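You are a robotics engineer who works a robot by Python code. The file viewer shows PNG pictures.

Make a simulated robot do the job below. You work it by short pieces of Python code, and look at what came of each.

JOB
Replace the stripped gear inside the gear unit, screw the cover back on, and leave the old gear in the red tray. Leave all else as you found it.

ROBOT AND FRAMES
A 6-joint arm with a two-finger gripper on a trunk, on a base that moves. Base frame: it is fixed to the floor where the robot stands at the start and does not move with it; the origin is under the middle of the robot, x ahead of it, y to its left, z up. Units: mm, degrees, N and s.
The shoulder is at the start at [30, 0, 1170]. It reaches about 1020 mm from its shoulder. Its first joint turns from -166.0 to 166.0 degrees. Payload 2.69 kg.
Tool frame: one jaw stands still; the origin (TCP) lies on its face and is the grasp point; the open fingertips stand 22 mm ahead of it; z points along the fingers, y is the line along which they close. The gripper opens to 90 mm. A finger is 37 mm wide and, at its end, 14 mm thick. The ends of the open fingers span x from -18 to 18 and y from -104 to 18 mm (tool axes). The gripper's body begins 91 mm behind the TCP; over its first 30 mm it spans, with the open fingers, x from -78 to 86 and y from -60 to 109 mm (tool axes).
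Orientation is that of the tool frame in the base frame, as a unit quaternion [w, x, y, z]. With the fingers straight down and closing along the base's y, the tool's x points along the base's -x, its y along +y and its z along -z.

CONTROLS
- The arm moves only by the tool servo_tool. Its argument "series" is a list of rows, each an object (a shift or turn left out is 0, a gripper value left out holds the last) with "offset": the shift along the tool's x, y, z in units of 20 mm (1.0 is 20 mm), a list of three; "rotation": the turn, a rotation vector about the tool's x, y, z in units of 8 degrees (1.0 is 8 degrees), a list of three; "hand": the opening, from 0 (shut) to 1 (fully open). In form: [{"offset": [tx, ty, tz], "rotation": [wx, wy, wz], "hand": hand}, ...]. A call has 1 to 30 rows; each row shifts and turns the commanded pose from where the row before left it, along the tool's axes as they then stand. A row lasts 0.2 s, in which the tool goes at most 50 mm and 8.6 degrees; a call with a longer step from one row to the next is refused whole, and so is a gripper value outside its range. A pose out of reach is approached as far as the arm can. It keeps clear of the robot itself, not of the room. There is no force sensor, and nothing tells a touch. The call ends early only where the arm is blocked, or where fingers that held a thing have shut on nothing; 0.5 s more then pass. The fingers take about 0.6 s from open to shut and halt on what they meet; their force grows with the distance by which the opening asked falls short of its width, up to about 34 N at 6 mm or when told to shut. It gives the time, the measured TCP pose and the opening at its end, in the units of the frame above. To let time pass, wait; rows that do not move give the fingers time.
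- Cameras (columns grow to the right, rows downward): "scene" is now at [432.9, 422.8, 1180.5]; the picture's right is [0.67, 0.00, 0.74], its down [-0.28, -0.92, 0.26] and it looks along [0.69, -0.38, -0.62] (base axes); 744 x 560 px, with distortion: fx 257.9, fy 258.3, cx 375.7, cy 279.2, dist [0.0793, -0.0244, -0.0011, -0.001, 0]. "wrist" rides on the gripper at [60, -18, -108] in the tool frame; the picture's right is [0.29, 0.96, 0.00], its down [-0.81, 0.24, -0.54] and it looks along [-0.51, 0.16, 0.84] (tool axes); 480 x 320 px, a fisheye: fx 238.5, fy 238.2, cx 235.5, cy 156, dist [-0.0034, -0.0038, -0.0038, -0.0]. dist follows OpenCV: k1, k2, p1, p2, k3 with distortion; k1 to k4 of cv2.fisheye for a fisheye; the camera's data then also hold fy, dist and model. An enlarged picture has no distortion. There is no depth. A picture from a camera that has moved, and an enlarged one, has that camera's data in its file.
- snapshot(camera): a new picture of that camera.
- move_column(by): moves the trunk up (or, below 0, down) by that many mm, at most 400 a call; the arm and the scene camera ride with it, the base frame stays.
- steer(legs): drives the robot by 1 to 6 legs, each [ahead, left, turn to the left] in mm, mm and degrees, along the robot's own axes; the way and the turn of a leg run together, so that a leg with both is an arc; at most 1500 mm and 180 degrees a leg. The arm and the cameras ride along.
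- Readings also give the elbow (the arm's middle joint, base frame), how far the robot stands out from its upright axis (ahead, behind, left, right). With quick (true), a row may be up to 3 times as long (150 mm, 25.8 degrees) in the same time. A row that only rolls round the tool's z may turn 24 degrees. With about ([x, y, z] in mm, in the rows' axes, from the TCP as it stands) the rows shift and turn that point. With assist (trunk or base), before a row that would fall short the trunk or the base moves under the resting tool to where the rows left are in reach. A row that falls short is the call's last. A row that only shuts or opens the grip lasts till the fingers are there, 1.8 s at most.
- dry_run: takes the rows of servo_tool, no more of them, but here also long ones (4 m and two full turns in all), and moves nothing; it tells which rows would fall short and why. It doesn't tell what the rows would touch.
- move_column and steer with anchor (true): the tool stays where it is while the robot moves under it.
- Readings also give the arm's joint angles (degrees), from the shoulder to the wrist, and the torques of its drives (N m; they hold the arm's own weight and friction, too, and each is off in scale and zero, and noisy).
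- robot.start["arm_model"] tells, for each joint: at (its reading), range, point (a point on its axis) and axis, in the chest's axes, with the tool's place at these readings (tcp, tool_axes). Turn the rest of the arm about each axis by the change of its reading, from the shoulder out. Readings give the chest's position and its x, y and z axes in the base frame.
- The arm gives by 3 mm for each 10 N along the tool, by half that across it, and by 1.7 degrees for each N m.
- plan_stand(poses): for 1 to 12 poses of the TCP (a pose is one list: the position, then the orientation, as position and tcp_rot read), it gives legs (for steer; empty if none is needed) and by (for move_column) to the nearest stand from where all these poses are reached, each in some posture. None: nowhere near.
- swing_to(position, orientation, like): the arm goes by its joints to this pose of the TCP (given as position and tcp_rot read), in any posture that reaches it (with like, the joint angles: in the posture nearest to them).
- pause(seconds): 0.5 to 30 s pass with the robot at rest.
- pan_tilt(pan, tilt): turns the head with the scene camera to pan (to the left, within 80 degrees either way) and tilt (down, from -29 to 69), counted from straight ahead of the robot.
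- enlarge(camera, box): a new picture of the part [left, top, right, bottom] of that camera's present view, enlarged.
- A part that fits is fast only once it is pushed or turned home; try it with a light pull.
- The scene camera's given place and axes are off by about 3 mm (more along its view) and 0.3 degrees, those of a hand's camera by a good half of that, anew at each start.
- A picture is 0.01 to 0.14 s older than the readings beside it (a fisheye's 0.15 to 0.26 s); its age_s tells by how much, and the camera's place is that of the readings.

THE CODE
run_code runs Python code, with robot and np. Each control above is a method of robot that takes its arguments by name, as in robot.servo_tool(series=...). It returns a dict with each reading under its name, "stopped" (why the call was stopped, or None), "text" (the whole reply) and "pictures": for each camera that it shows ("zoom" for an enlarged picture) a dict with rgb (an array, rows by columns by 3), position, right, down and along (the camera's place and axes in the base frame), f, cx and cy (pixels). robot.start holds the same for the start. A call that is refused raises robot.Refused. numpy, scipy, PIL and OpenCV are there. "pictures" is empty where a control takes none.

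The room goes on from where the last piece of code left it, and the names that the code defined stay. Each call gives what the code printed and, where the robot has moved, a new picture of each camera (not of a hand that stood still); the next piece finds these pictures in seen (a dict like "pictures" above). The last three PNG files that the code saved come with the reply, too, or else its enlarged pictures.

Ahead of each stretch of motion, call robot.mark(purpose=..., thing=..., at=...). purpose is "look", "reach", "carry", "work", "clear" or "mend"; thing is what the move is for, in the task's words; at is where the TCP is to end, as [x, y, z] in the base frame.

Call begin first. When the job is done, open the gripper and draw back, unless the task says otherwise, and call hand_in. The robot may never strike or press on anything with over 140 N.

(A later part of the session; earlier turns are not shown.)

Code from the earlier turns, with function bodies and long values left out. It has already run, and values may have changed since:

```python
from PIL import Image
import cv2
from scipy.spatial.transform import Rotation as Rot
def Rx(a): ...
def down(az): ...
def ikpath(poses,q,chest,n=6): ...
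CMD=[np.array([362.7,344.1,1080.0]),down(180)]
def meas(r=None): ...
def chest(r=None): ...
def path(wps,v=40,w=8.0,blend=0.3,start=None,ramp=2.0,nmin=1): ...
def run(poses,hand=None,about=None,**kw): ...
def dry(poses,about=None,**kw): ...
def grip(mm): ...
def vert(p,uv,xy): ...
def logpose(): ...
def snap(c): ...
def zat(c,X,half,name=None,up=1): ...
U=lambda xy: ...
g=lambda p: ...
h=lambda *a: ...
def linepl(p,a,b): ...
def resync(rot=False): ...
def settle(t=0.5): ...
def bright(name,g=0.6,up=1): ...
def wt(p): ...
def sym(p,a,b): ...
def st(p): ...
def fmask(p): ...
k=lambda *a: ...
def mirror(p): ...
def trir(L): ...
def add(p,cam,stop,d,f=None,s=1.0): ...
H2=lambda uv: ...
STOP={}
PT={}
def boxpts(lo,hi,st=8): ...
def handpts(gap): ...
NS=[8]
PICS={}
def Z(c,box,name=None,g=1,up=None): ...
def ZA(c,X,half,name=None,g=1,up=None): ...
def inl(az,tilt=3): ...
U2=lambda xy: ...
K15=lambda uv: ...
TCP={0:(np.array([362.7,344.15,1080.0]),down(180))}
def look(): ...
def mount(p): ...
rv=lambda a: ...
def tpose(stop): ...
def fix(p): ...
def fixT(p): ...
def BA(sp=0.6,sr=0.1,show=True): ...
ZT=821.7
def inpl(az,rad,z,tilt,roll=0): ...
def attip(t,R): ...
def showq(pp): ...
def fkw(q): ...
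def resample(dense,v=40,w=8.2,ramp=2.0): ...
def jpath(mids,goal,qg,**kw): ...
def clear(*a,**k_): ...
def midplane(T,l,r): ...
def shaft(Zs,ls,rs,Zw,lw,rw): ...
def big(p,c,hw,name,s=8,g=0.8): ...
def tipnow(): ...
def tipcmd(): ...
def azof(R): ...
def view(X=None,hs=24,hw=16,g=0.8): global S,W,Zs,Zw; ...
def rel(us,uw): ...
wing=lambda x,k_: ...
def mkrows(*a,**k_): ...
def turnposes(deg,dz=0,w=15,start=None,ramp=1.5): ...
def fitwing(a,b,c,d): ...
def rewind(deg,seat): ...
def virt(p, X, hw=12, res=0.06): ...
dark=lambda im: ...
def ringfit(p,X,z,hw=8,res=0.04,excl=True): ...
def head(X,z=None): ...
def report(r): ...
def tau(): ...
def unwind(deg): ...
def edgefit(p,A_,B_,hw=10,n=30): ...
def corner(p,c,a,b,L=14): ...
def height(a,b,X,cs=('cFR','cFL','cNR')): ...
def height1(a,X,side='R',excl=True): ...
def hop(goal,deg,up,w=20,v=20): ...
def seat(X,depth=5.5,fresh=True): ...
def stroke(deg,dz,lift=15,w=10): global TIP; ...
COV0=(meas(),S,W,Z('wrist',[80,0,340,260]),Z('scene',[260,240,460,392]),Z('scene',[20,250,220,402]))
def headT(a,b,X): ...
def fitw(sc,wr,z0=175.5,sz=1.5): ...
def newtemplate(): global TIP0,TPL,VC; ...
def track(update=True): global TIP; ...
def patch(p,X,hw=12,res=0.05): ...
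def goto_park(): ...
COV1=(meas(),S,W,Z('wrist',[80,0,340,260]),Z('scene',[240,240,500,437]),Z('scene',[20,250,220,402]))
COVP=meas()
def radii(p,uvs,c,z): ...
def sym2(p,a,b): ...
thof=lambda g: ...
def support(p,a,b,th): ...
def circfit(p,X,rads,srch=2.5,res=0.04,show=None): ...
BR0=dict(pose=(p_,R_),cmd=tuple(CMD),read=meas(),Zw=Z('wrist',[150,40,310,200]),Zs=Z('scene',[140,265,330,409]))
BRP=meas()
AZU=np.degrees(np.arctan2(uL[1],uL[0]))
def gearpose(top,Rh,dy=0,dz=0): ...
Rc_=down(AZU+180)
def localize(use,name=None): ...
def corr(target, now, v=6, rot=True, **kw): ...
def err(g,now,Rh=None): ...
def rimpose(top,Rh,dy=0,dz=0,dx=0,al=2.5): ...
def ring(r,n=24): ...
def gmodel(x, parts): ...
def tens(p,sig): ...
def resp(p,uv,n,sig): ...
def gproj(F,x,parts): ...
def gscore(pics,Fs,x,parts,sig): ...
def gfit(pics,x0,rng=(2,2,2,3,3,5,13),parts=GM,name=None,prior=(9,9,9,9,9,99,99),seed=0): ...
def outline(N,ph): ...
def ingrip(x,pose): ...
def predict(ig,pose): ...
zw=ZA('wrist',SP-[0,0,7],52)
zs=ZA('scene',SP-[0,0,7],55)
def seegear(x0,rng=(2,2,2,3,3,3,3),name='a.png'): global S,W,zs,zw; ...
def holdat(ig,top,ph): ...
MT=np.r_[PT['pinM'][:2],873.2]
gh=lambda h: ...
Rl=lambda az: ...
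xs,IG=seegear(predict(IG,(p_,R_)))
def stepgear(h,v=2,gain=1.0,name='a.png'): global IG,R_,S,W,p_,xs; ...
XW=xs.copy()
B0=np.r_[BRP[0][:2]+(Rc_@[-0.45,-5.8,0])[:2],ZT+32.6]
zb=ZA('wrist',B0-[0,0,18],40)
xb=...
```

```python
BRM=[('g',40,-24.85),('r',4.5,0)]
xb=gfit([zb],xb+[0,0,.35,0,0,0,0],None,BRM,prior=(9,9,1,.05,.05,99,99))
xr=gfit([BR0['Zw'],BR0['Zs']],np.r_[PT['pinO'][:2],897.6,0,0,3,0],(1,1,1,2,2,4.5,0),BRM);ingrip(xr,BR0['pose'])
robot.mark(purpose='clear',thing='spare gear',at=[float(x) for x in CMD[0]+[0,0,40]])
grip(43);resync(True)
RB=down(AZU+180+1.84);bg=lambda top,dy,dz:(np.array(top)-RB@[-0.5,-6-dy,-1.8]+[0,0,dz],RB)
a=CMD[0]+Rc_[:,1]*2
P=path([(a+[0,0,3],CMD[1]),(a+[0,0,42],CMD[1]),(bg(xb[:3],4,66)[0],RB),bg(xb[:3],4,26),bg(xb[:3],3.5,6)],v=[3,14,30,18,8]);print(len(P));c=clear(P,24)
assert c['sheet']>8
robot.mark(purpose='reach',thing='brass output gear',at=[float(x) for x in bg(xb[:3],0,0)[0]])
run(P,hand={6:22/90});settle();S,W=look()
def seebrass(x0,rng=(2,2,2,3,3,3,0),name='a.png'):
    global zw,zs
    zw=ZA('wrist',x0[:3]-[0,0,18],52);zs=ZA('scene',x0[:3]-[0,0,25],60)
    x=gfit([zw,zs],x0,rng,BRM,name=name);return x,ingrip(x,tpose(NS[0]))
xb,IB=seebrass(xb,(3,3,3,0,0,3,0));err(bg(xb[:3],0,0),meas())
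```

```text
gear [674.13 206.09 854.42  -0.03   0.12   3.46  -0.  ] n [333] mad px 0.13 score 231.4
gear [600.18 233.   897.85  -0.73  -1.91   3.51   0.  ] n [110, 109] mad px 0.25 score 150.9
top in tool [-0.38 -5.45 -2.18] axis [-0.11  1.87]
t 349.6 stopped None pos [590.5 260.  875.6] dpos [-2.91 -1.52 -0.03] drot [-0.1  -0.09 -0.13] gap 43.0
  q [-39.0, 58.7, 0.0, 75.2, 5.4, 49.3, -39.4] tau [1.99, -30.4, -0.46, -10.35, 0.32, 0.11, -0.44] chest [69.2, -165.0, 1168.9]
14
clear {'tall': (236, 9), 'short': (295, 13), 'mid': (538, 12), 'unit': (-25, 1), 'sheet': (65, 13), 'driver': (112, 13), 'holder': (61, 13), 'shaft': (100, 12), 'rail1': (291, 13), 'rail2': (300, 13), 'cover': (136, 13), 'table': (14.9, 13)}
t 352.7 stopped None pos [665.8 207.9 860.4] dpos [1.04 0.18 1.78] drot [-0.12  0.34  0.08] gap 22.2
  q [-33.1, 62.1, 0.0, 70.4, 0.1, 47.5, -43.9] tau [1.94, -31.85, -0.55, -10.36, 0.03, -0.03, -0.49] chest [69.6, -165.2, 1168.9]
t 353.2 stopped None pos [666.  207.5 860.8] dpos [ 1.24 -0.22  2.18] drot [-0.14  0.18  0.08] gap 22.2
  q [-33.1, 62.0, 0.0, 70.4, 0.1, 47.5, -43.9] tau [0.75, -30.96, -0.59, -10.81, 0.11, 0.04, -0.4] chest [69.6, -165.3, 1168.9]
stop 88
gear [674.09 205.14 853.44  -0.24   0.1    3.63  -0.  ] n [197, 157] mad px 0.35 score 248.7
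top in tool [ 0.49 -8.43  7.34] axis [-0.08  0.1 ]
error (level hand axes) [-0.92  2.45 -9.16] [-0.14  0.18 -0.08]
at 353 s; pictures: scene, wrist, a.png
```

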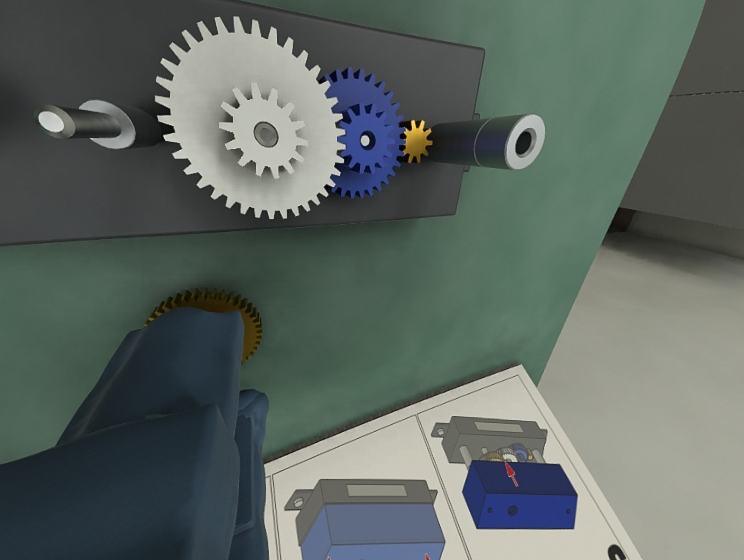

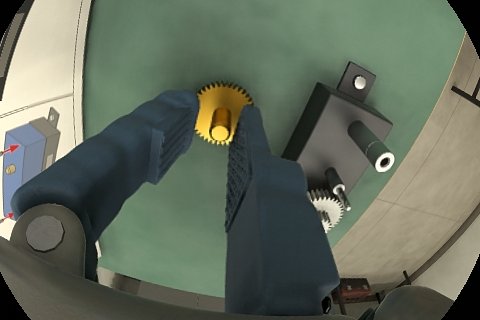

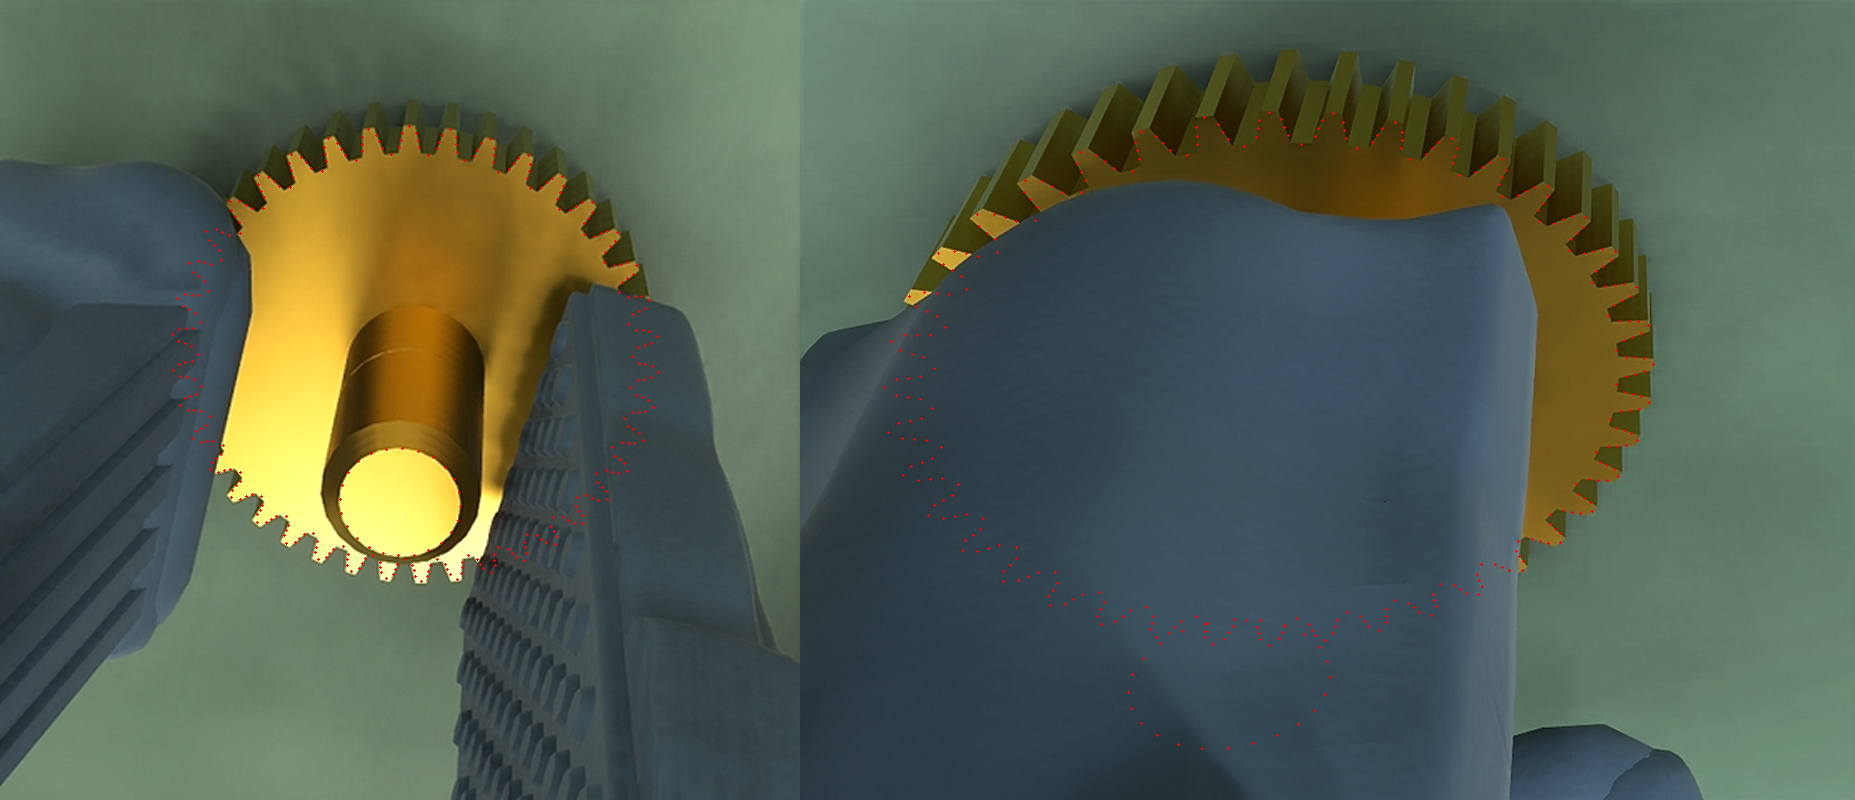

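```python
corr(bg(xb[:3],0.3,0),meas(),v=4,rot=False,hand=16/90);grip(0)
settle();S,W=look();xb,IB=seebrass(xb,(2,2,2,3,3,3,0))
```

```text
t 354.2 stopped None pos [668.7 207.1 851.1] dpos [2.1  0.83 1.64] drot [-0.21  0.27  0.08] gap 16.0
  q [-32.9, 63.1, 0.0, 69.8, 0.0, 47.1, -44.0] tau [1.28, -31.33, -0.7, -9.52, 0.16, 0.02, -0.43] chest [69.6, -165.2, 1168.9]
t 355.0 stopped None pos [668.7 207.2 851.4] dpos [2.1  0.93 1.94] drot [-0.21  0.27  0.08] gap 11.0
  q [-32.9, 63.3, 0.0, 69.6, 0.0, 47.3, -44.0] tau [0.93, -31.69, -0.64, -10.55, 0.21, 0.16, -0.37] chest [69.2, -164.7, 1169.8]
t 355.5 stopped None pos [668.6 207.3 851.4] dpos [2.   1.03 1.94] drot [-0.21  0.27  0.08] gap 11.0
  q [-32.9, 63.3, 0.0, 69.5, 0.0, 47.3, -44.0] tau [0.89, -31.39, -0.54, -10.27, 0.22, 0.06, -0.36] chest [69.2, -164.7, 1169.8]
stop 89
gear [673.96 206.3  854.76  -0.7   -1.19   3.33  -0.  ] n [101, 111] mad px 0.26 score 139.7
top in tool [-0.2  -5.43 -3.38] axis [-0.15  1.53]
at 356 s; pictures: scene, wrist, a.png
```

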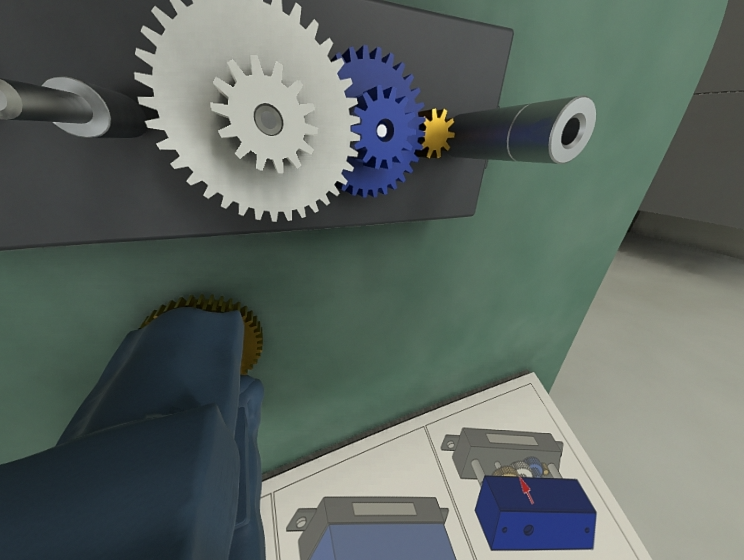

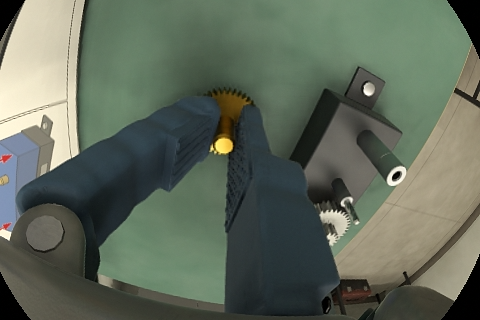

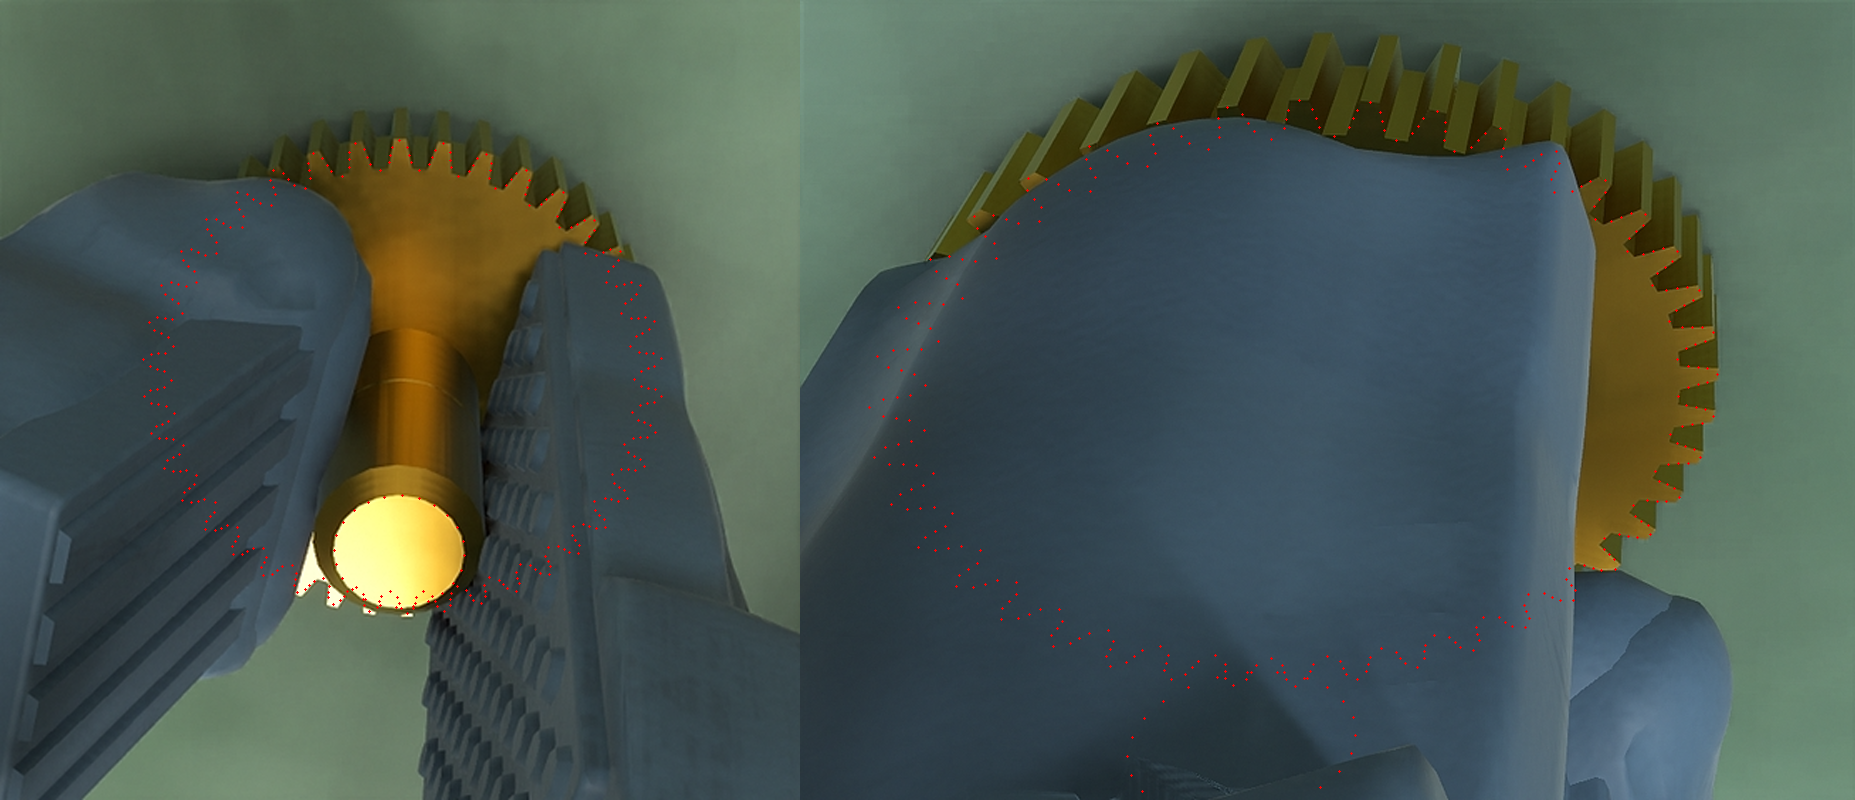

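```python
OT=np.r_[PT['pinO'][:2],897.6];PHB=1.63
bh=lambda h:holdat(IB,OT+[0,0,h],PHB);print(bh(0))
resync(True)
P=path([(np.r_[CMD[0][:2],bh(34)[0][2]],bh(0)[1]),bh(38),bh(23)],v=[18,22,7]);print(len(P),[np.round(p[0]).tolist() for p in P])
robot.mark(purpose='carry',thing='brass output gear',at=[float(x) for x in bh(0)[0]])
run(P);settle();S,W=look()
UM={'scene':['postL','postR','pinB'],'wrist':['postR','postL']}
def bottom(x): return x[:3]-32.8*Rot.from_rotvec(np.radians([x[3],x[4],0])).as_matrix()[:,2]
p_,R_=localize(UM,'l.png');xb,IB=seebrass(predict(IB,(p_,R_)));print('bore from pin top',bottom(xb)-PT['pinO'])
```

```text
(array([595.71, 234.05, 894.36]), array([[-0.25, -0.97, -0.03],
       [-0.97,  0.25,  0.01],
       [-0.  ,  0.03, -1.  ]]))
12 [[669.0, 207.0, 858.0], [669.0, 207.0, 873.0], [669.0, 207.0, 890.0], [669.0, 207.0, 907.0], [665.0, 209.0, 921.0], [654.0, 213.0, 929.0], [635.0, 220.0, 930.0], [615.0, 227.0, 931.0], [599.0, 233.0, 931.0], [596.0, 234.0, 926.0], [596.0, 234.0, 920.0], [596.0, 234.0, 917.0]]
t 358.3 stopped None pos [594.7 233.5 915.8] dpos [-1.01 -0.55 -1.56] drot [0.48 0.06 0.29] gap 11.0
  q [-37.9, 51.8, 0.0, 82.5, 2.4, 46.1, -39.4] tau [1.45, -29.13, -0.44, -10.89, 0.19, 0.03, -0.34] chest [68.7, -164.5, 1169.8]
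t 358.8 stopped None pos [594.9 233.5 915.9] dpos [-0.81 -0.55 -1.46] drot [0.48 0.06 0.29] gap 11.0
  q [-37.9, 51.8, 0.0, 82.5, 2.4, 46.1, -39.4] tau [1.5, -29.93, -0.56, -10.82, 0.16, 0.03, -0.41] chest [68.7, -164.5, 1169.8]
stop 90
fix [ 0.19  0.91  0.24  0.05 -0.05 -0.06] res mm [0.14 0.08 0.15 0.06 0.25] 
gear [600.53 233.19 919.31   0.53   0.11   1.82  -1.46] n [97, 100] mad px 0.35 score 130.2
top in tool [-0.19 -5.47 -3.34] axis [-0.17  1.43]
bore from pin top [-0.64  0.64  4.36]
at 359 s; pictures: scene, wrist, l.png, a.png
```

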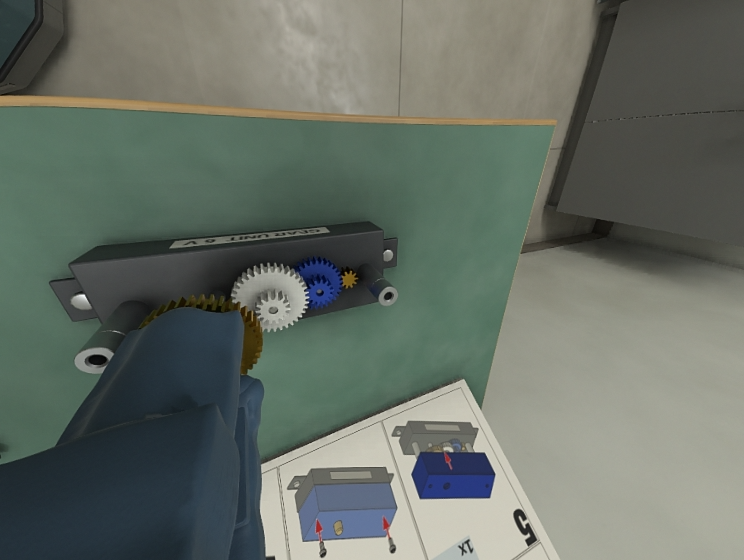

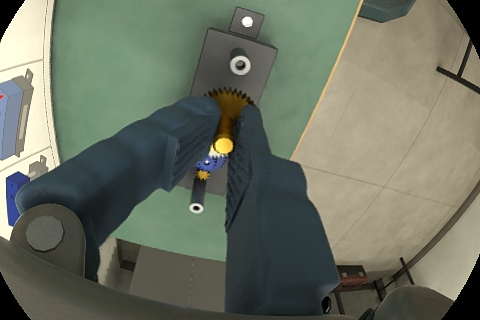

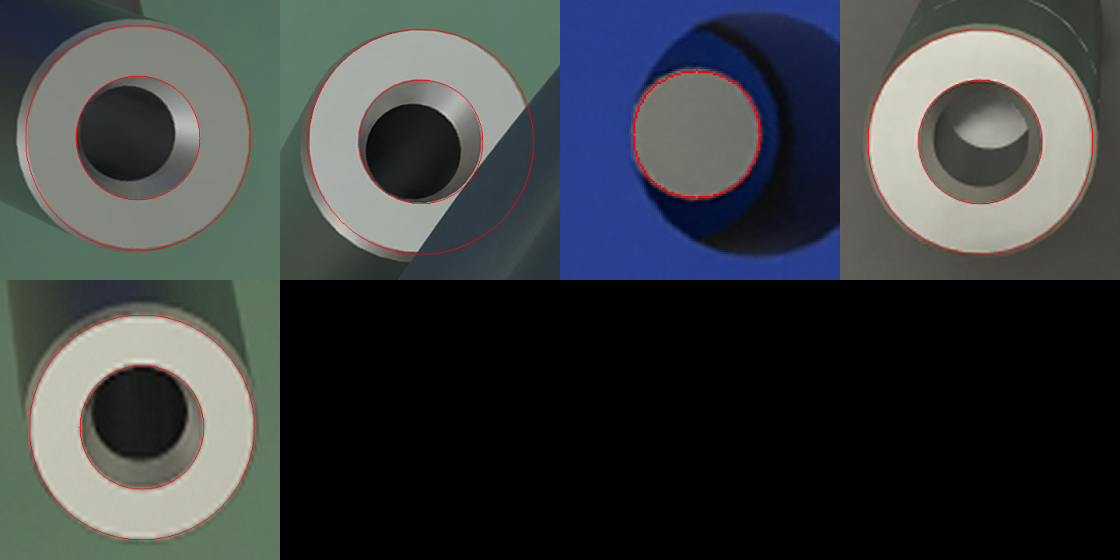

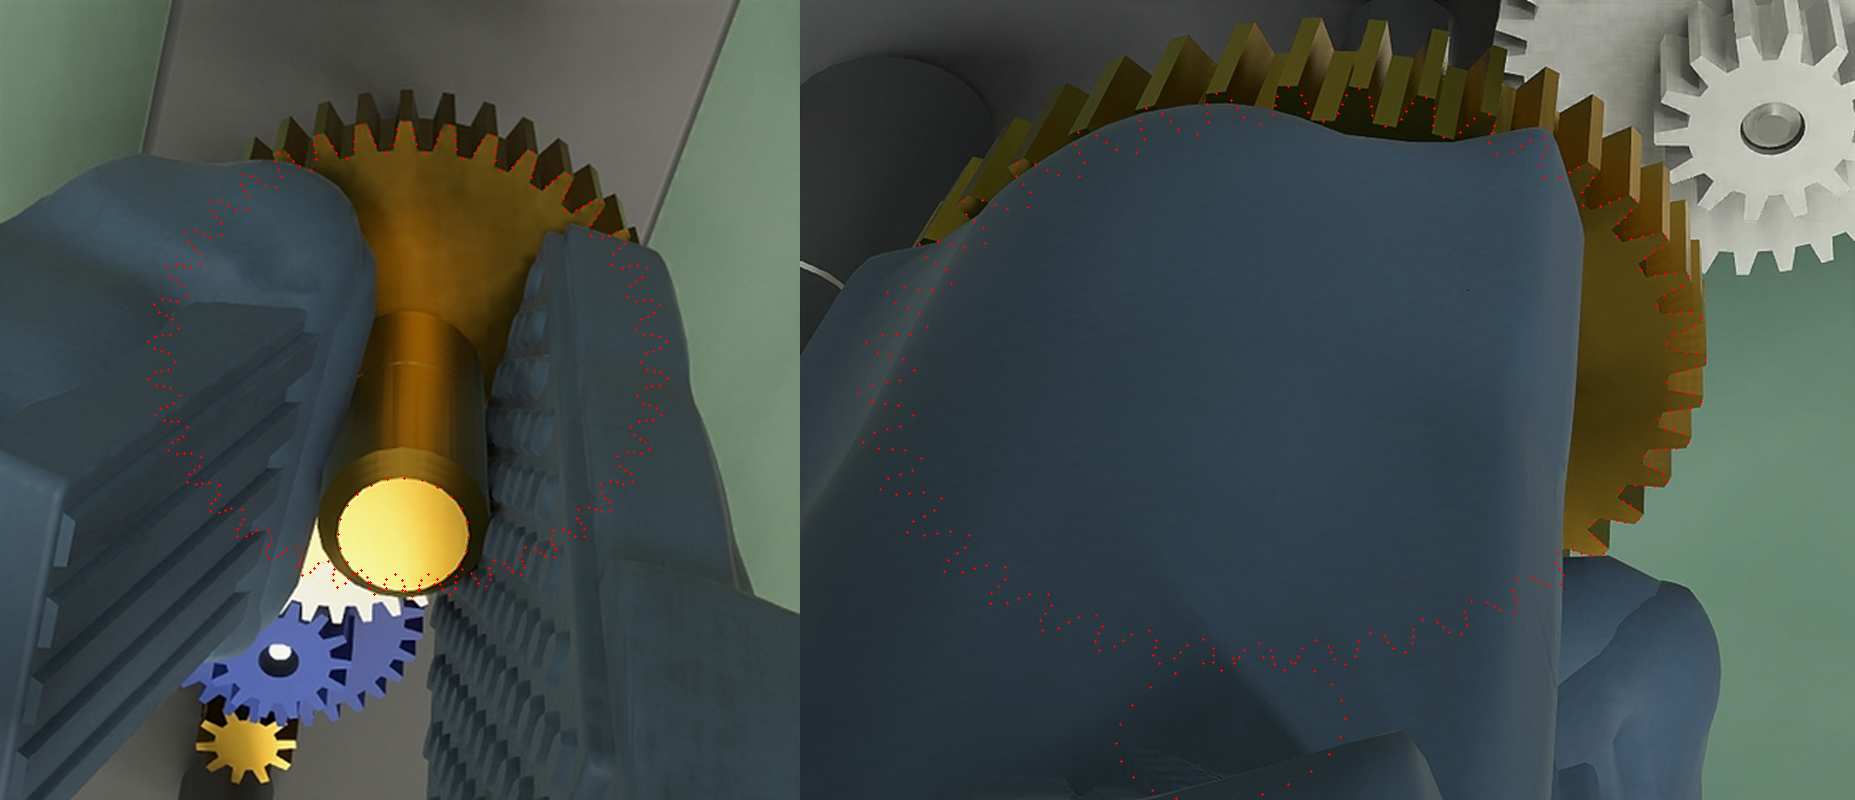

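```python
zq=ZA('scene',MT-[0,0,6],50);xw=gfit([zq],XW,(0.5,0.5,0.2,0,0,4,4),prior=(9,9,.2,.1,.1,99,99))
def stepbrass(h,v=2,gain=1.0,name='a.png'):
    global xb,IB,p_,R_,S,W
    d=PT['pinO']+[0,0,h]-bottom(xb);d[:2]*=gain
    run(path([(CMD[0]+d,CMD[1])],v=v));settle();S,W=look()
    p_,R_=localize(UM);xb,IB=seebrass(predict(IB,(p_,R_)),name=name);print('bore from pin top',bottom(xb)-PT['pinO'])
    if not name: Image.fromarray(zs['rgb']).save('a.png')
stepbrass(0.6,v=1.5,name=None)
```

```text
gear [607.58 258.91 873.57  -0.02   0.02  90.26  93.07] n [329] mad px 0.25 score 221.7
t 359.8 stopped None pos [595.7 233.2 912.7] dpos [-0.64 -0.21 -0.9 ] drot [0.48 0.06 0.29] gap 11.0
  q [-37.8, 52.0, 0.0, 82.7, 2.4, 45.7, -39.5] tau [0.56, -29.26, -0.66, -10.53, 0.16, 0.01, -0.35] chest [68.7, -164.5, 1169.8]
t 360.3 stopped None pos [595.8 233.3 912.8] dpos [-0.54 -0.11 -0.8 ] drot [0.48 0.06 0.29] gap 11.0
  q [-37.8, 52.0, 0.0, 82.7, 2.4, 45.7, -39.5] tau [1.26, -29.19, -0.84, -10.83, 0.21, 0.14, -0.34] chest [68.7, -164.5, 1169.8]
stop 91
fix [-0.85 -0.31 -0.25  0.05 -0.05 -0.06] res mm [0.16 0.07 0.13 0.07 0.3 ] 
gear [600.4  231.78 915.72   0.53   0.12   1.8   -1.46] n [99, 92] mad px 0.35 score 130.9
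top in tool [-0.21 -5.48 -3.32] axis [-0.19  1.43]
bore from pin top [-0.77 -0.77  0.77]
at 360 s; pictures: scene, wrist, a.png
```

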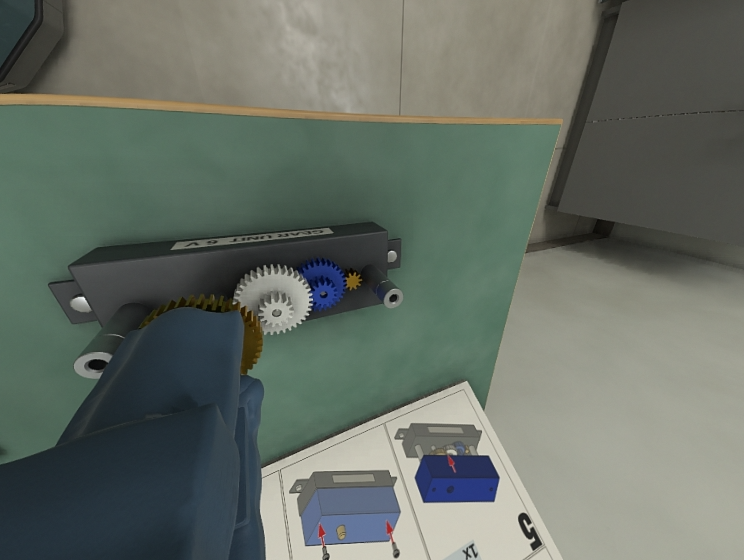

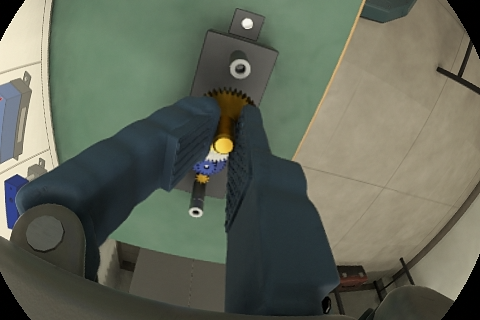

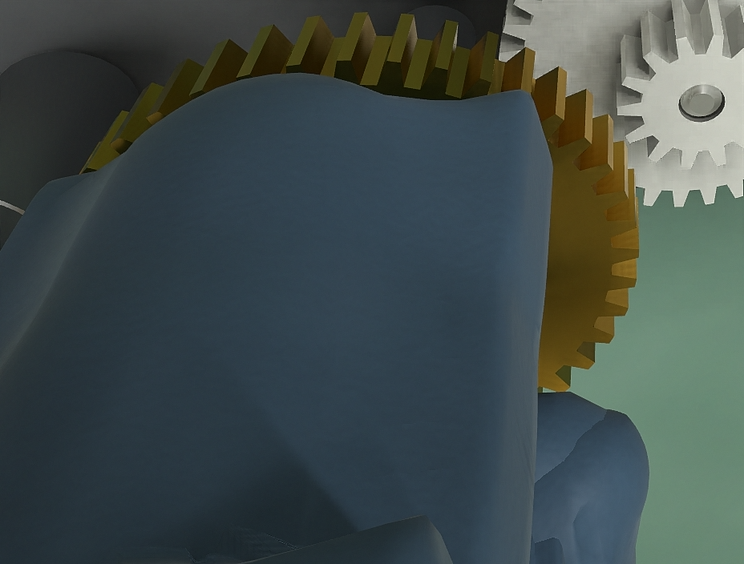

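```python
stepbrass(-0.2,v=1.5,gain=0.9,name=None)
```

```text
t 361.0 stopped None pos [597.3 233.5 910.8] dpos [ 0.26 -0.6  -1.83] drot [0.48 0.06 0.29] gap 11.0
  q [-37.7, 52.4, 0.0, 82.2, 2.4, 45.9, -39.5] tau [0.62, -29.17, -0.69, -10.42, 0.15, 0.05, -0.33] chest [68.7, -164.5, 1169.8]
t 361.5 stopped None pos [597.2 233.5 910.8] dpos [ 0.16 -0.6  -1.83] drot [0.48 0.06 0.29] gap 11.0
  q [-37.7, 52.3, 0.0, 82.2, 2.4, 45.8, -39.5] tau [1.39, -29.47, -0.69, -11.27, 0.17, 0.1, -0.41] chest [68.7, -164.5, 1169.8]
stop 92
fix [-0.55  0.45  0.64  0.04 -0.05 -0.05] res mm [0.16 0.09 0.14 0.08 0.24] 
gear [602.1  232.75 914.58   0.48   0.12   1.78  -1.46] n [99, 100] mad px 0.29 score 130.9
top in tool [-0.22 -5.48 -3.3 ] axis [-0.23  1.43]
bore from pin top [ 0.93  0.17 -0.37]
at 362 s; pictures: scene, wrist, a.png
```

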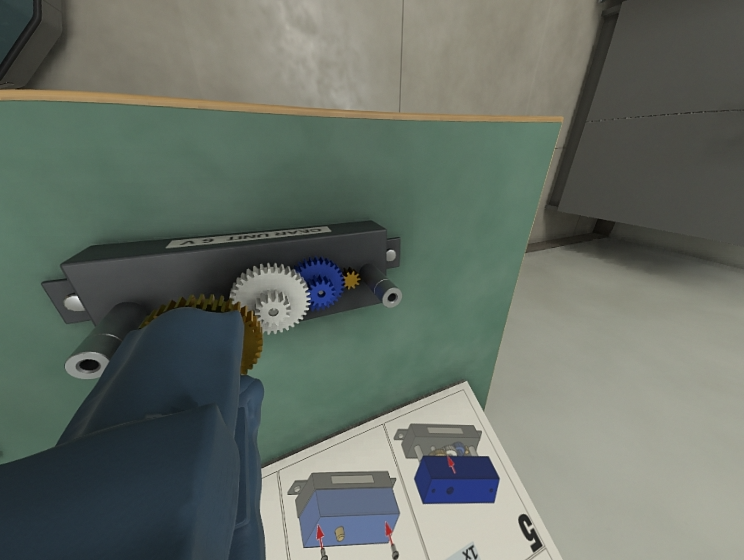

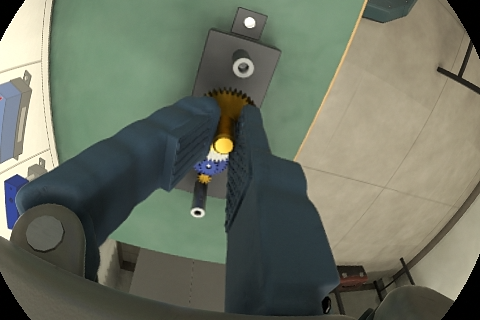

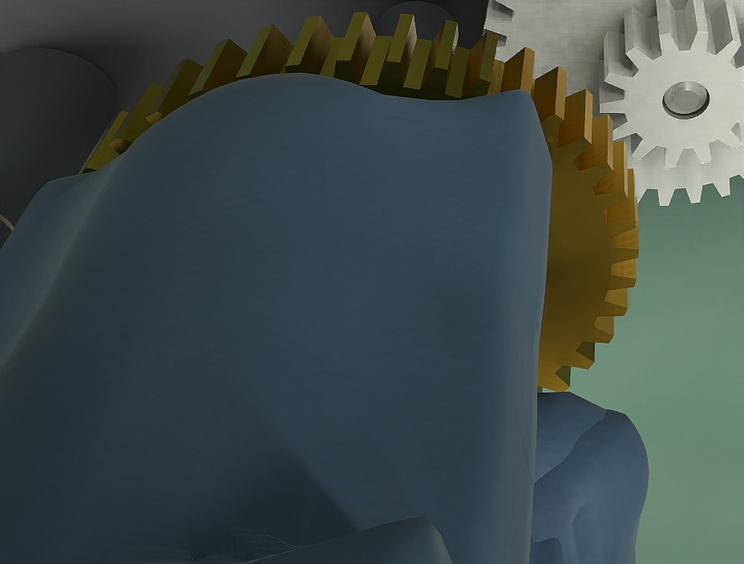

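```python
robot.mark(purpose='work',thing='brass output gear',at=[float(x) for x in bh(0)[0]])
a=CMD[0]+[-0.55,-0.1,0]
run([(a+[0,0,-z],CMD[1]) for z in (0.3,1,2,3.2,4.5)]);settle();S,W=look()
p_,R_=localize(UM);xb,IB=seebrass(predict(IB,(p_,R_)),name=None);print('bore from pin top',bottom(xb)-PT['pinO']);Image.fromarray(zs['rgb']).save('a.png')
```

```text
t 362.7 stopped None pos [597.1 234.2 906.6] dpos [ 0.61  0.2  -1.53] drot [0.5  0.22 0.38] gap 11.0
  q [-37.8, 52.7, 0.0, 82.3, 2.4, 45.4, -39.5] tau [1.33, -29.48, -0.57, -11.13, 0.22, 0.04, -0.47] chest [68.8, -164.5, 1169.8]
t 363.2 stopped None pos [597.1 234.1 906.7] dpos [ 0.61  0.1  -1.43] drot [ 0.39 -0.01  0.29] gap 11.0
  q [-37.8, 52.7, 0.0, 82.3, 2.4, 45.4, -39.5] tau [0.81, -29.59, -0.36, -10.78, 0.17, 0.04, -0.36] chest [68.7, -164.5, 1169.8]
stop 93
fix [-1.04 -0.35  0.34  0.09 -0.03 -0.05] res mm [0.14 0.08 0.13 0.07 0.19] 
gear [601.49 232.52 910.22   0.54   0.12   1.83  -1.46] n [101, 94] mad px 0.36 score 134.9
top in tool [-0.18 -5.48 -3.33] axis [-0.13  1.36]
bore from pin top [ 0.32 -0.02 -4.73]
at 363 s; pictures: scene, wrist, a.png
```

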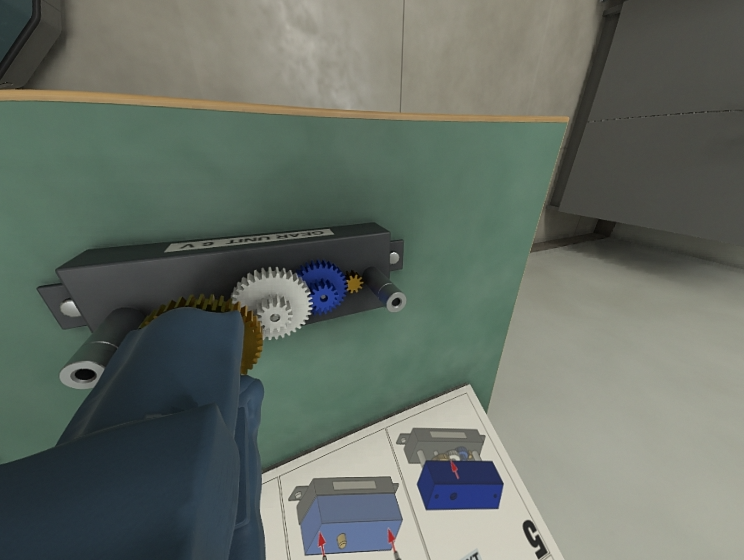

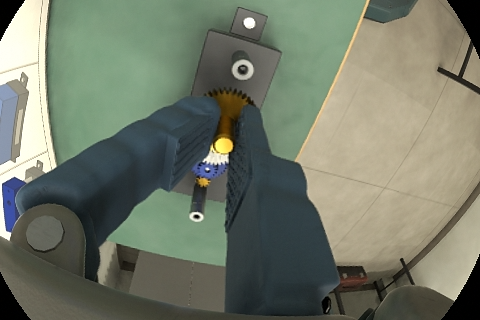

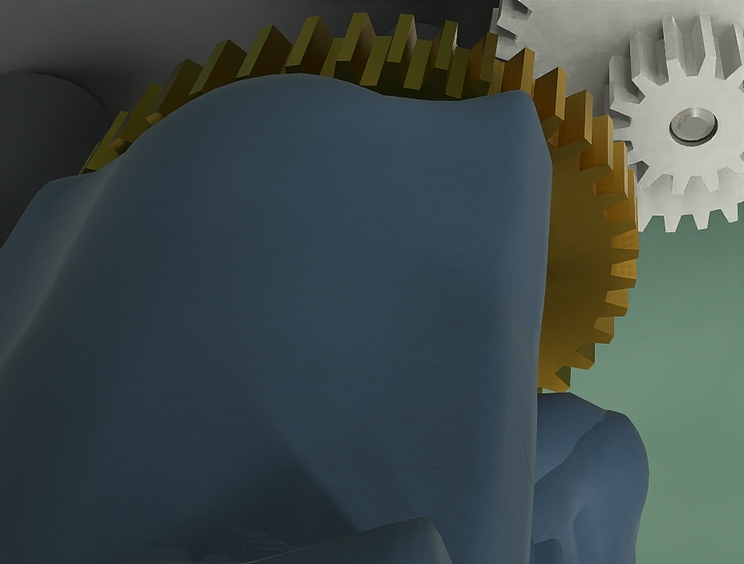

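```python
UM={'scene':['postL','pinB'],'wrist':['postR','postL']}
stepbrass(-18.2,v=2.2,gain=1.0,name='a.png')
```

```text
t 365.1 stopped None pos [596.3 232.6 894.6] dpos [ 0.14 -1.42 -0.06] drot [ 0.37 -0.17  0.29] gap 11.0
  q [-37.9, 53.7, 0.0, 82.5, 2.2, 44.0, -39.2] tau [-0.52, -27.69, -0.6, -9.32, 0.67, 0.58, -0.34] chest [69.1, -164.7, 1169.9]
t 365.6 stopped None pos [596.3 232.6 894.6] dpos [ 0.14 -1.42 -0.06] drot [ 0.37 -0.17  0.29] gap 11.0
  q [-37.9, 53.7, 0.0, 82.4, 2.2, 44.1, -39.2] tau [-1.36, -27.79, -1.01, -8.84, 0.75, 0.55, -0.38] chest [69.1, -164.8, 1169.9]
stop 94
fix [-0.99  1.23 -0.15  0.08 -0.08 -0.06] res mm [0.12 0.07 0.06 0.16] 
gear [600.77 232.63 897.6    0.36  -0.07   1.7   -1.46] n [107, 98] mad px 0.25 score 138.5
top in tool [-0.22 -5.51 -3.28] axis [-0.28  1.38]
bore from pin top [ -0.29  -0.01 -17.35]
at 366 s; pictures: scene, wrist, a.png
```

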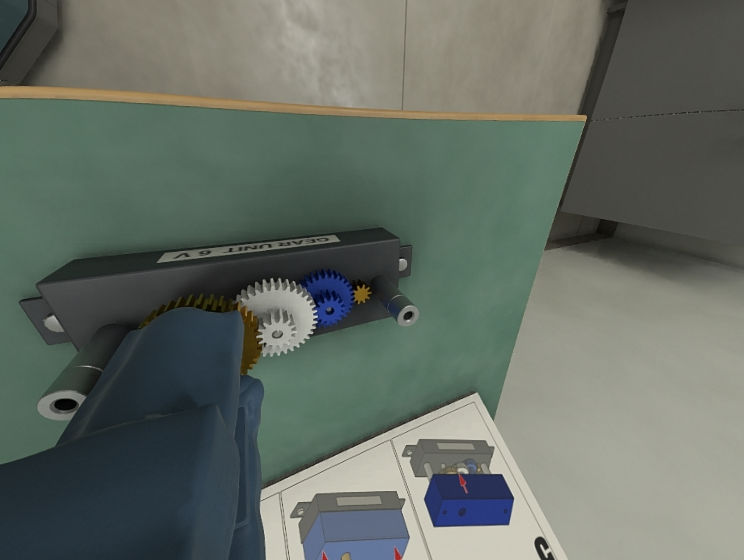

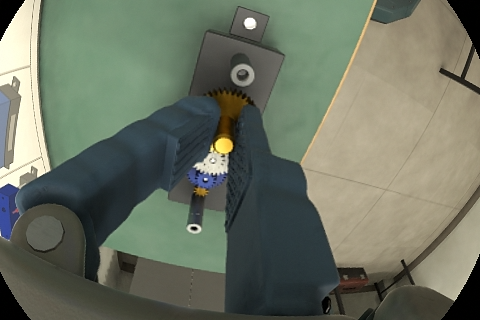

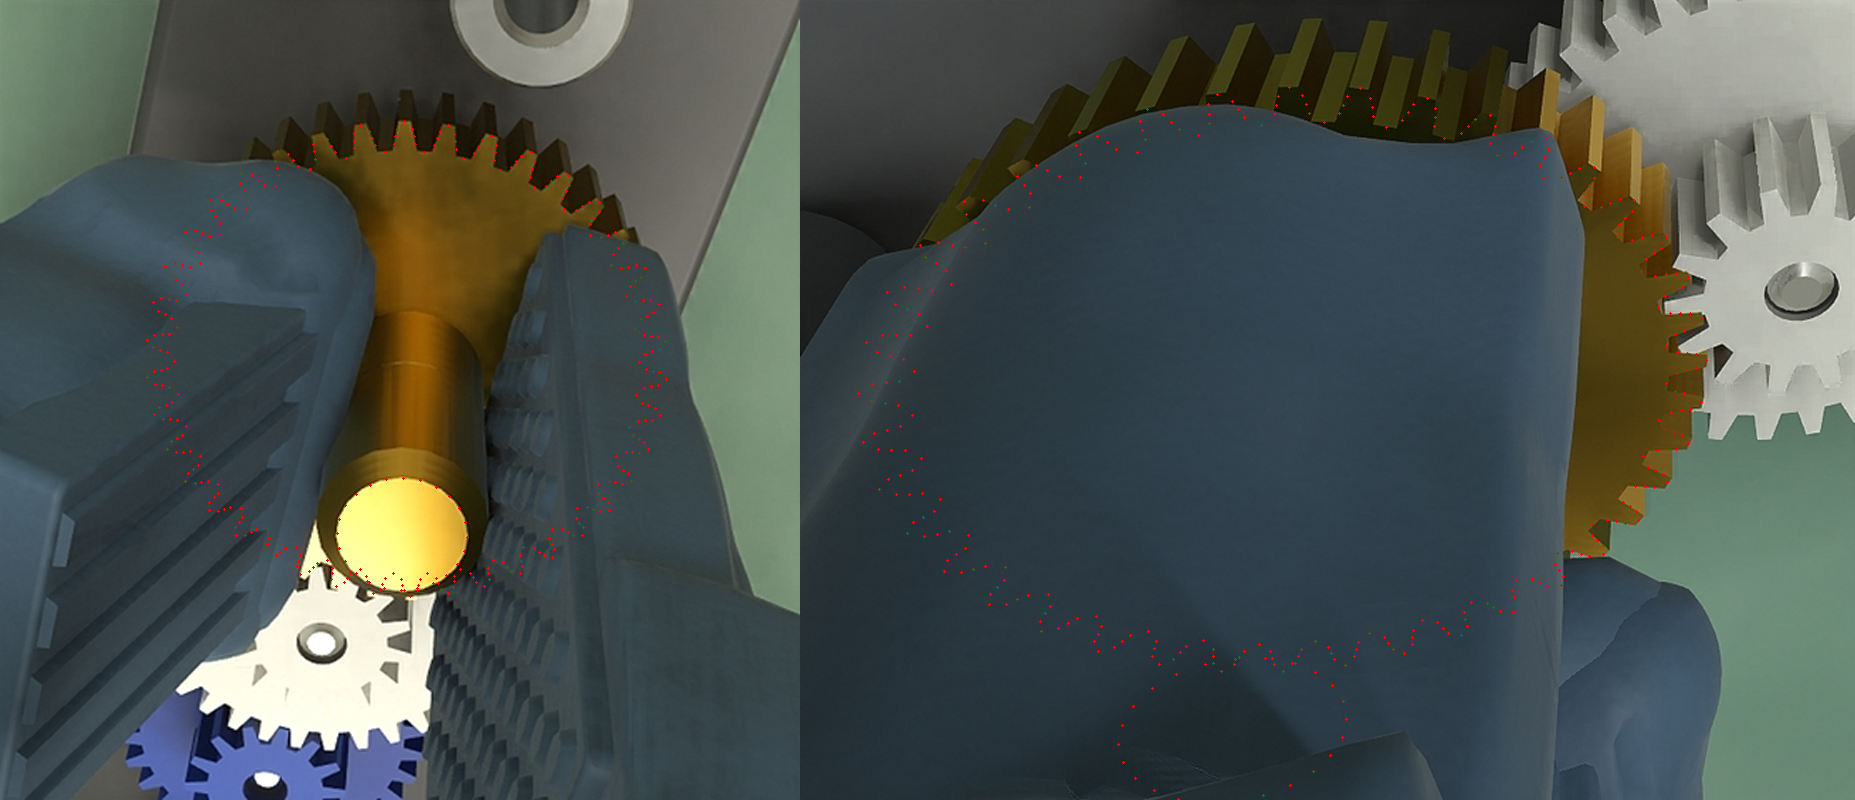

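```python
robot.mark(purpose='clear',thing='brass output gear',at=[float(x) for x in CMD[0]+[0,0,40]])
grip(24);resync(True);a=CMD[0]+Rc_[:,1]*2.5
run(path([(a+[0,0,3],CMD[1]),(a+[0,0,40],Rc_)],v=[3,14]),hand={2:45/90});settle();S,W=look()
p_,R_=localize({'scene':['postL','pinB','pinM'],'wrist':['postR','postL','pinB']})
xb,_=seebrass(xb,(1,1,1,2,2,3,0),None)
z1=ZA('wrist',MT-[0,0,6],56);z2=ZA('scene',MT-[0,0,6],70);xw=gfit([z1,z2],XW,(0.5,0.5,1,1,1,4,4),name='a.png')
print(COVP,[type(a) for a in COV1],COV1[0],type(COV0))
```

```text
t 366.1 stopped None pos [593.4 233.9 894.8] dpos [-2.76 -0.12  0.14] drot [ 0.3  -0.08  0.45] gap 23.6
  q [-38.0, 53.8, 0.0, 82.5, 2.1, 44.1, -39.0] tau [2.11, -27.27, -0.24, -9.81, 0.2, 0.04, -0.4] chest [68.9, -164.7, 1169.5]
t 367.8 stopped None pos [591.8 234.9 933.6] dpos [ 0.82  0.36 -1.2 ] drot [ 0.02  0.16 -0.21] gap 44.7
  q [-38.7, 49.6, 0.0, 83.7, 0.3, 46.6, -36.2] tau [1.0, -28.47, -0.86, -10.59, 0.17, 0.11, -0.31] chest [69.1, -164.7, 1169.4]
t 368.3 stopped None pos [591.5 234.9 933.6] dpos [ 0.52  0.36 -1.2 ] drot [ 0.02  0.16 -0.21] gap 44.7
  q [-38.7, 49.6, 0.0, 83.6, 0.3, 46.6, -36.2] tau [0.71, -27.94, -0.56, -10.66, 0.24, 0.02, -0.44] chest [69.0, -164.7, 1169.4]
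stop 95
fix [-0.56  0.45  1.07  0.14 -0.   -0.13] res mm [0.13 0.12 0.05 0.1  0.15 0.1 ] 
gear [600.9  232.94 897.76  -0.05   0.09   0.6   -1.46] n [306, 200] mad px 0.36 score 368.9
top in tool [ -0.19 -10.38  36.87] axis [-0.19  0.12]
gear [607.87 258.9  873.14  -0.06  -0.01  90.3   93.27] n [279, 319] mad px 0.37 score 444.1
(array([625.1, -25.8, 850.6]), array([[-0.91, -0.42, -0.  ],
       [-0.42,  0.91,  0.  ],
       [-0.  ,  0.  , -1.  ]])) [<class 'tuple'>, <class 'dict'>, <class 'dict'>, <class 'dict'>, <class 'dict'>, <class 'dict'>] (array([581.6, 262.7, 879.6]), array([[-0.25, -0.97, -0.  ],
       [-0.97,  0.25, -0.  ],
       [ 0.  ,  0.  , -1.  ]])) <class 'tuple'>
at 368 s; pictures: scene, wrist, a.png
```

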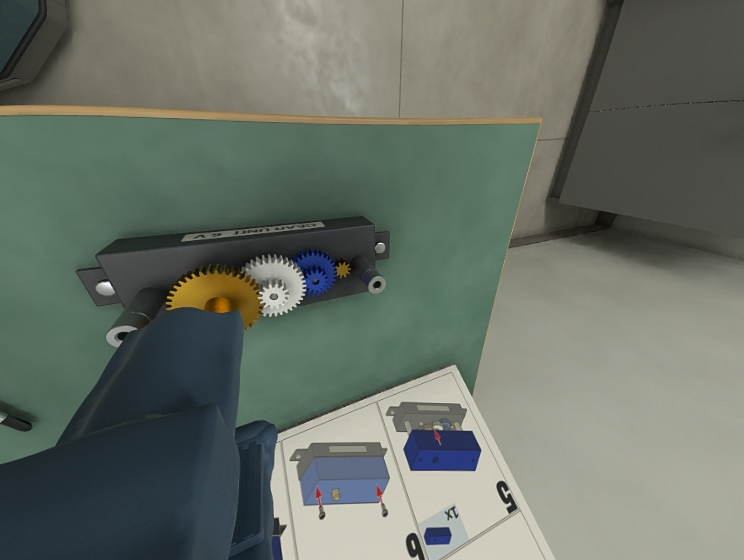

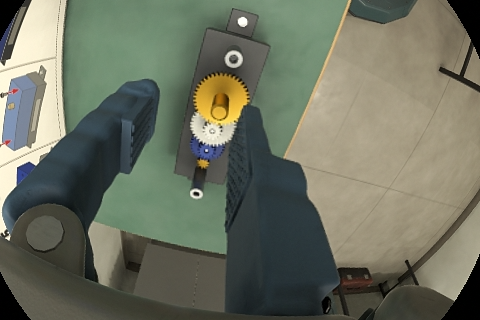

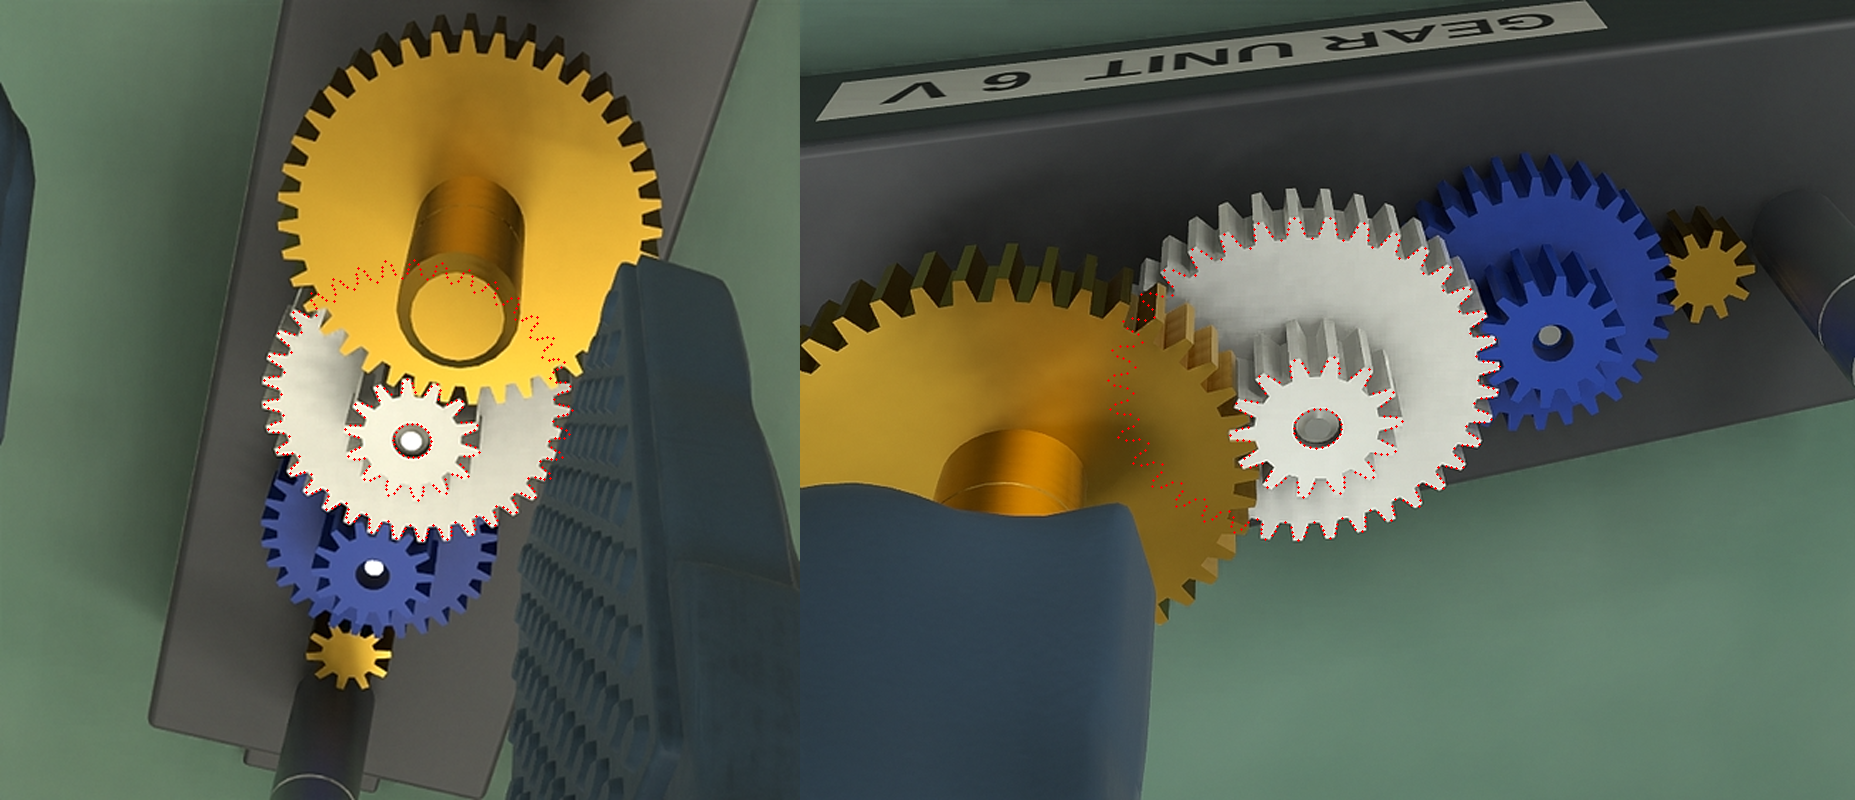

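```python
print([(p['cam'],p['stop'],p['rgb'].shape) for p in COV1[1:]], STOP.get(COV1[1]['stop']))
def sheet_(pics,name,h=420,g=0.7):
    ims=[cv2.resize(p['rgb'] if isinstance(p,dict) else p,None,fx=h/(p['rgb'] if isinstance(p,dict) else p).shape[0],fy=h/(p['rgb'] if isinstance(p,dict) else p).shape[0],interpolation=cv2.INTER_CUBIC) for p in pics]
    Image.fromarray((255*(np.hstack(ims)/255)**g).astype(np.uint8)).save(name)
sheet_(COV1[1:3],'a.png',560);sheet_(COV1[3:],'b.png',560)
s0=COV1[1]['stop']
for k_ in range(s0-1,s0+6): print(k_,TCP[k_][0])
sheet_([PICS[s0+1][0],PICS[s0+1][1]],'c.png',560)
```

```text
[('scene', 59, (560, 744, 3)), ('wrist', 59, (320, 480, 3)), ('wrist', 59, (480, 480, 3)), ('scene', 59, (564, 744, 3)), ('scene', 59, (564, 744, 3))] None
58 [581.2 264.6 914.8]
59 [581.6 262.7 879.6]
60 [584.2 263.8 887.9]
61 [581.  263.3 945.2]
62 [623.1 -25.6 854.6]
63 [593.4 237.  944.3]
64 [593.6 233.1 894.6]
at 368 s; pictures: a.png, c.png
```

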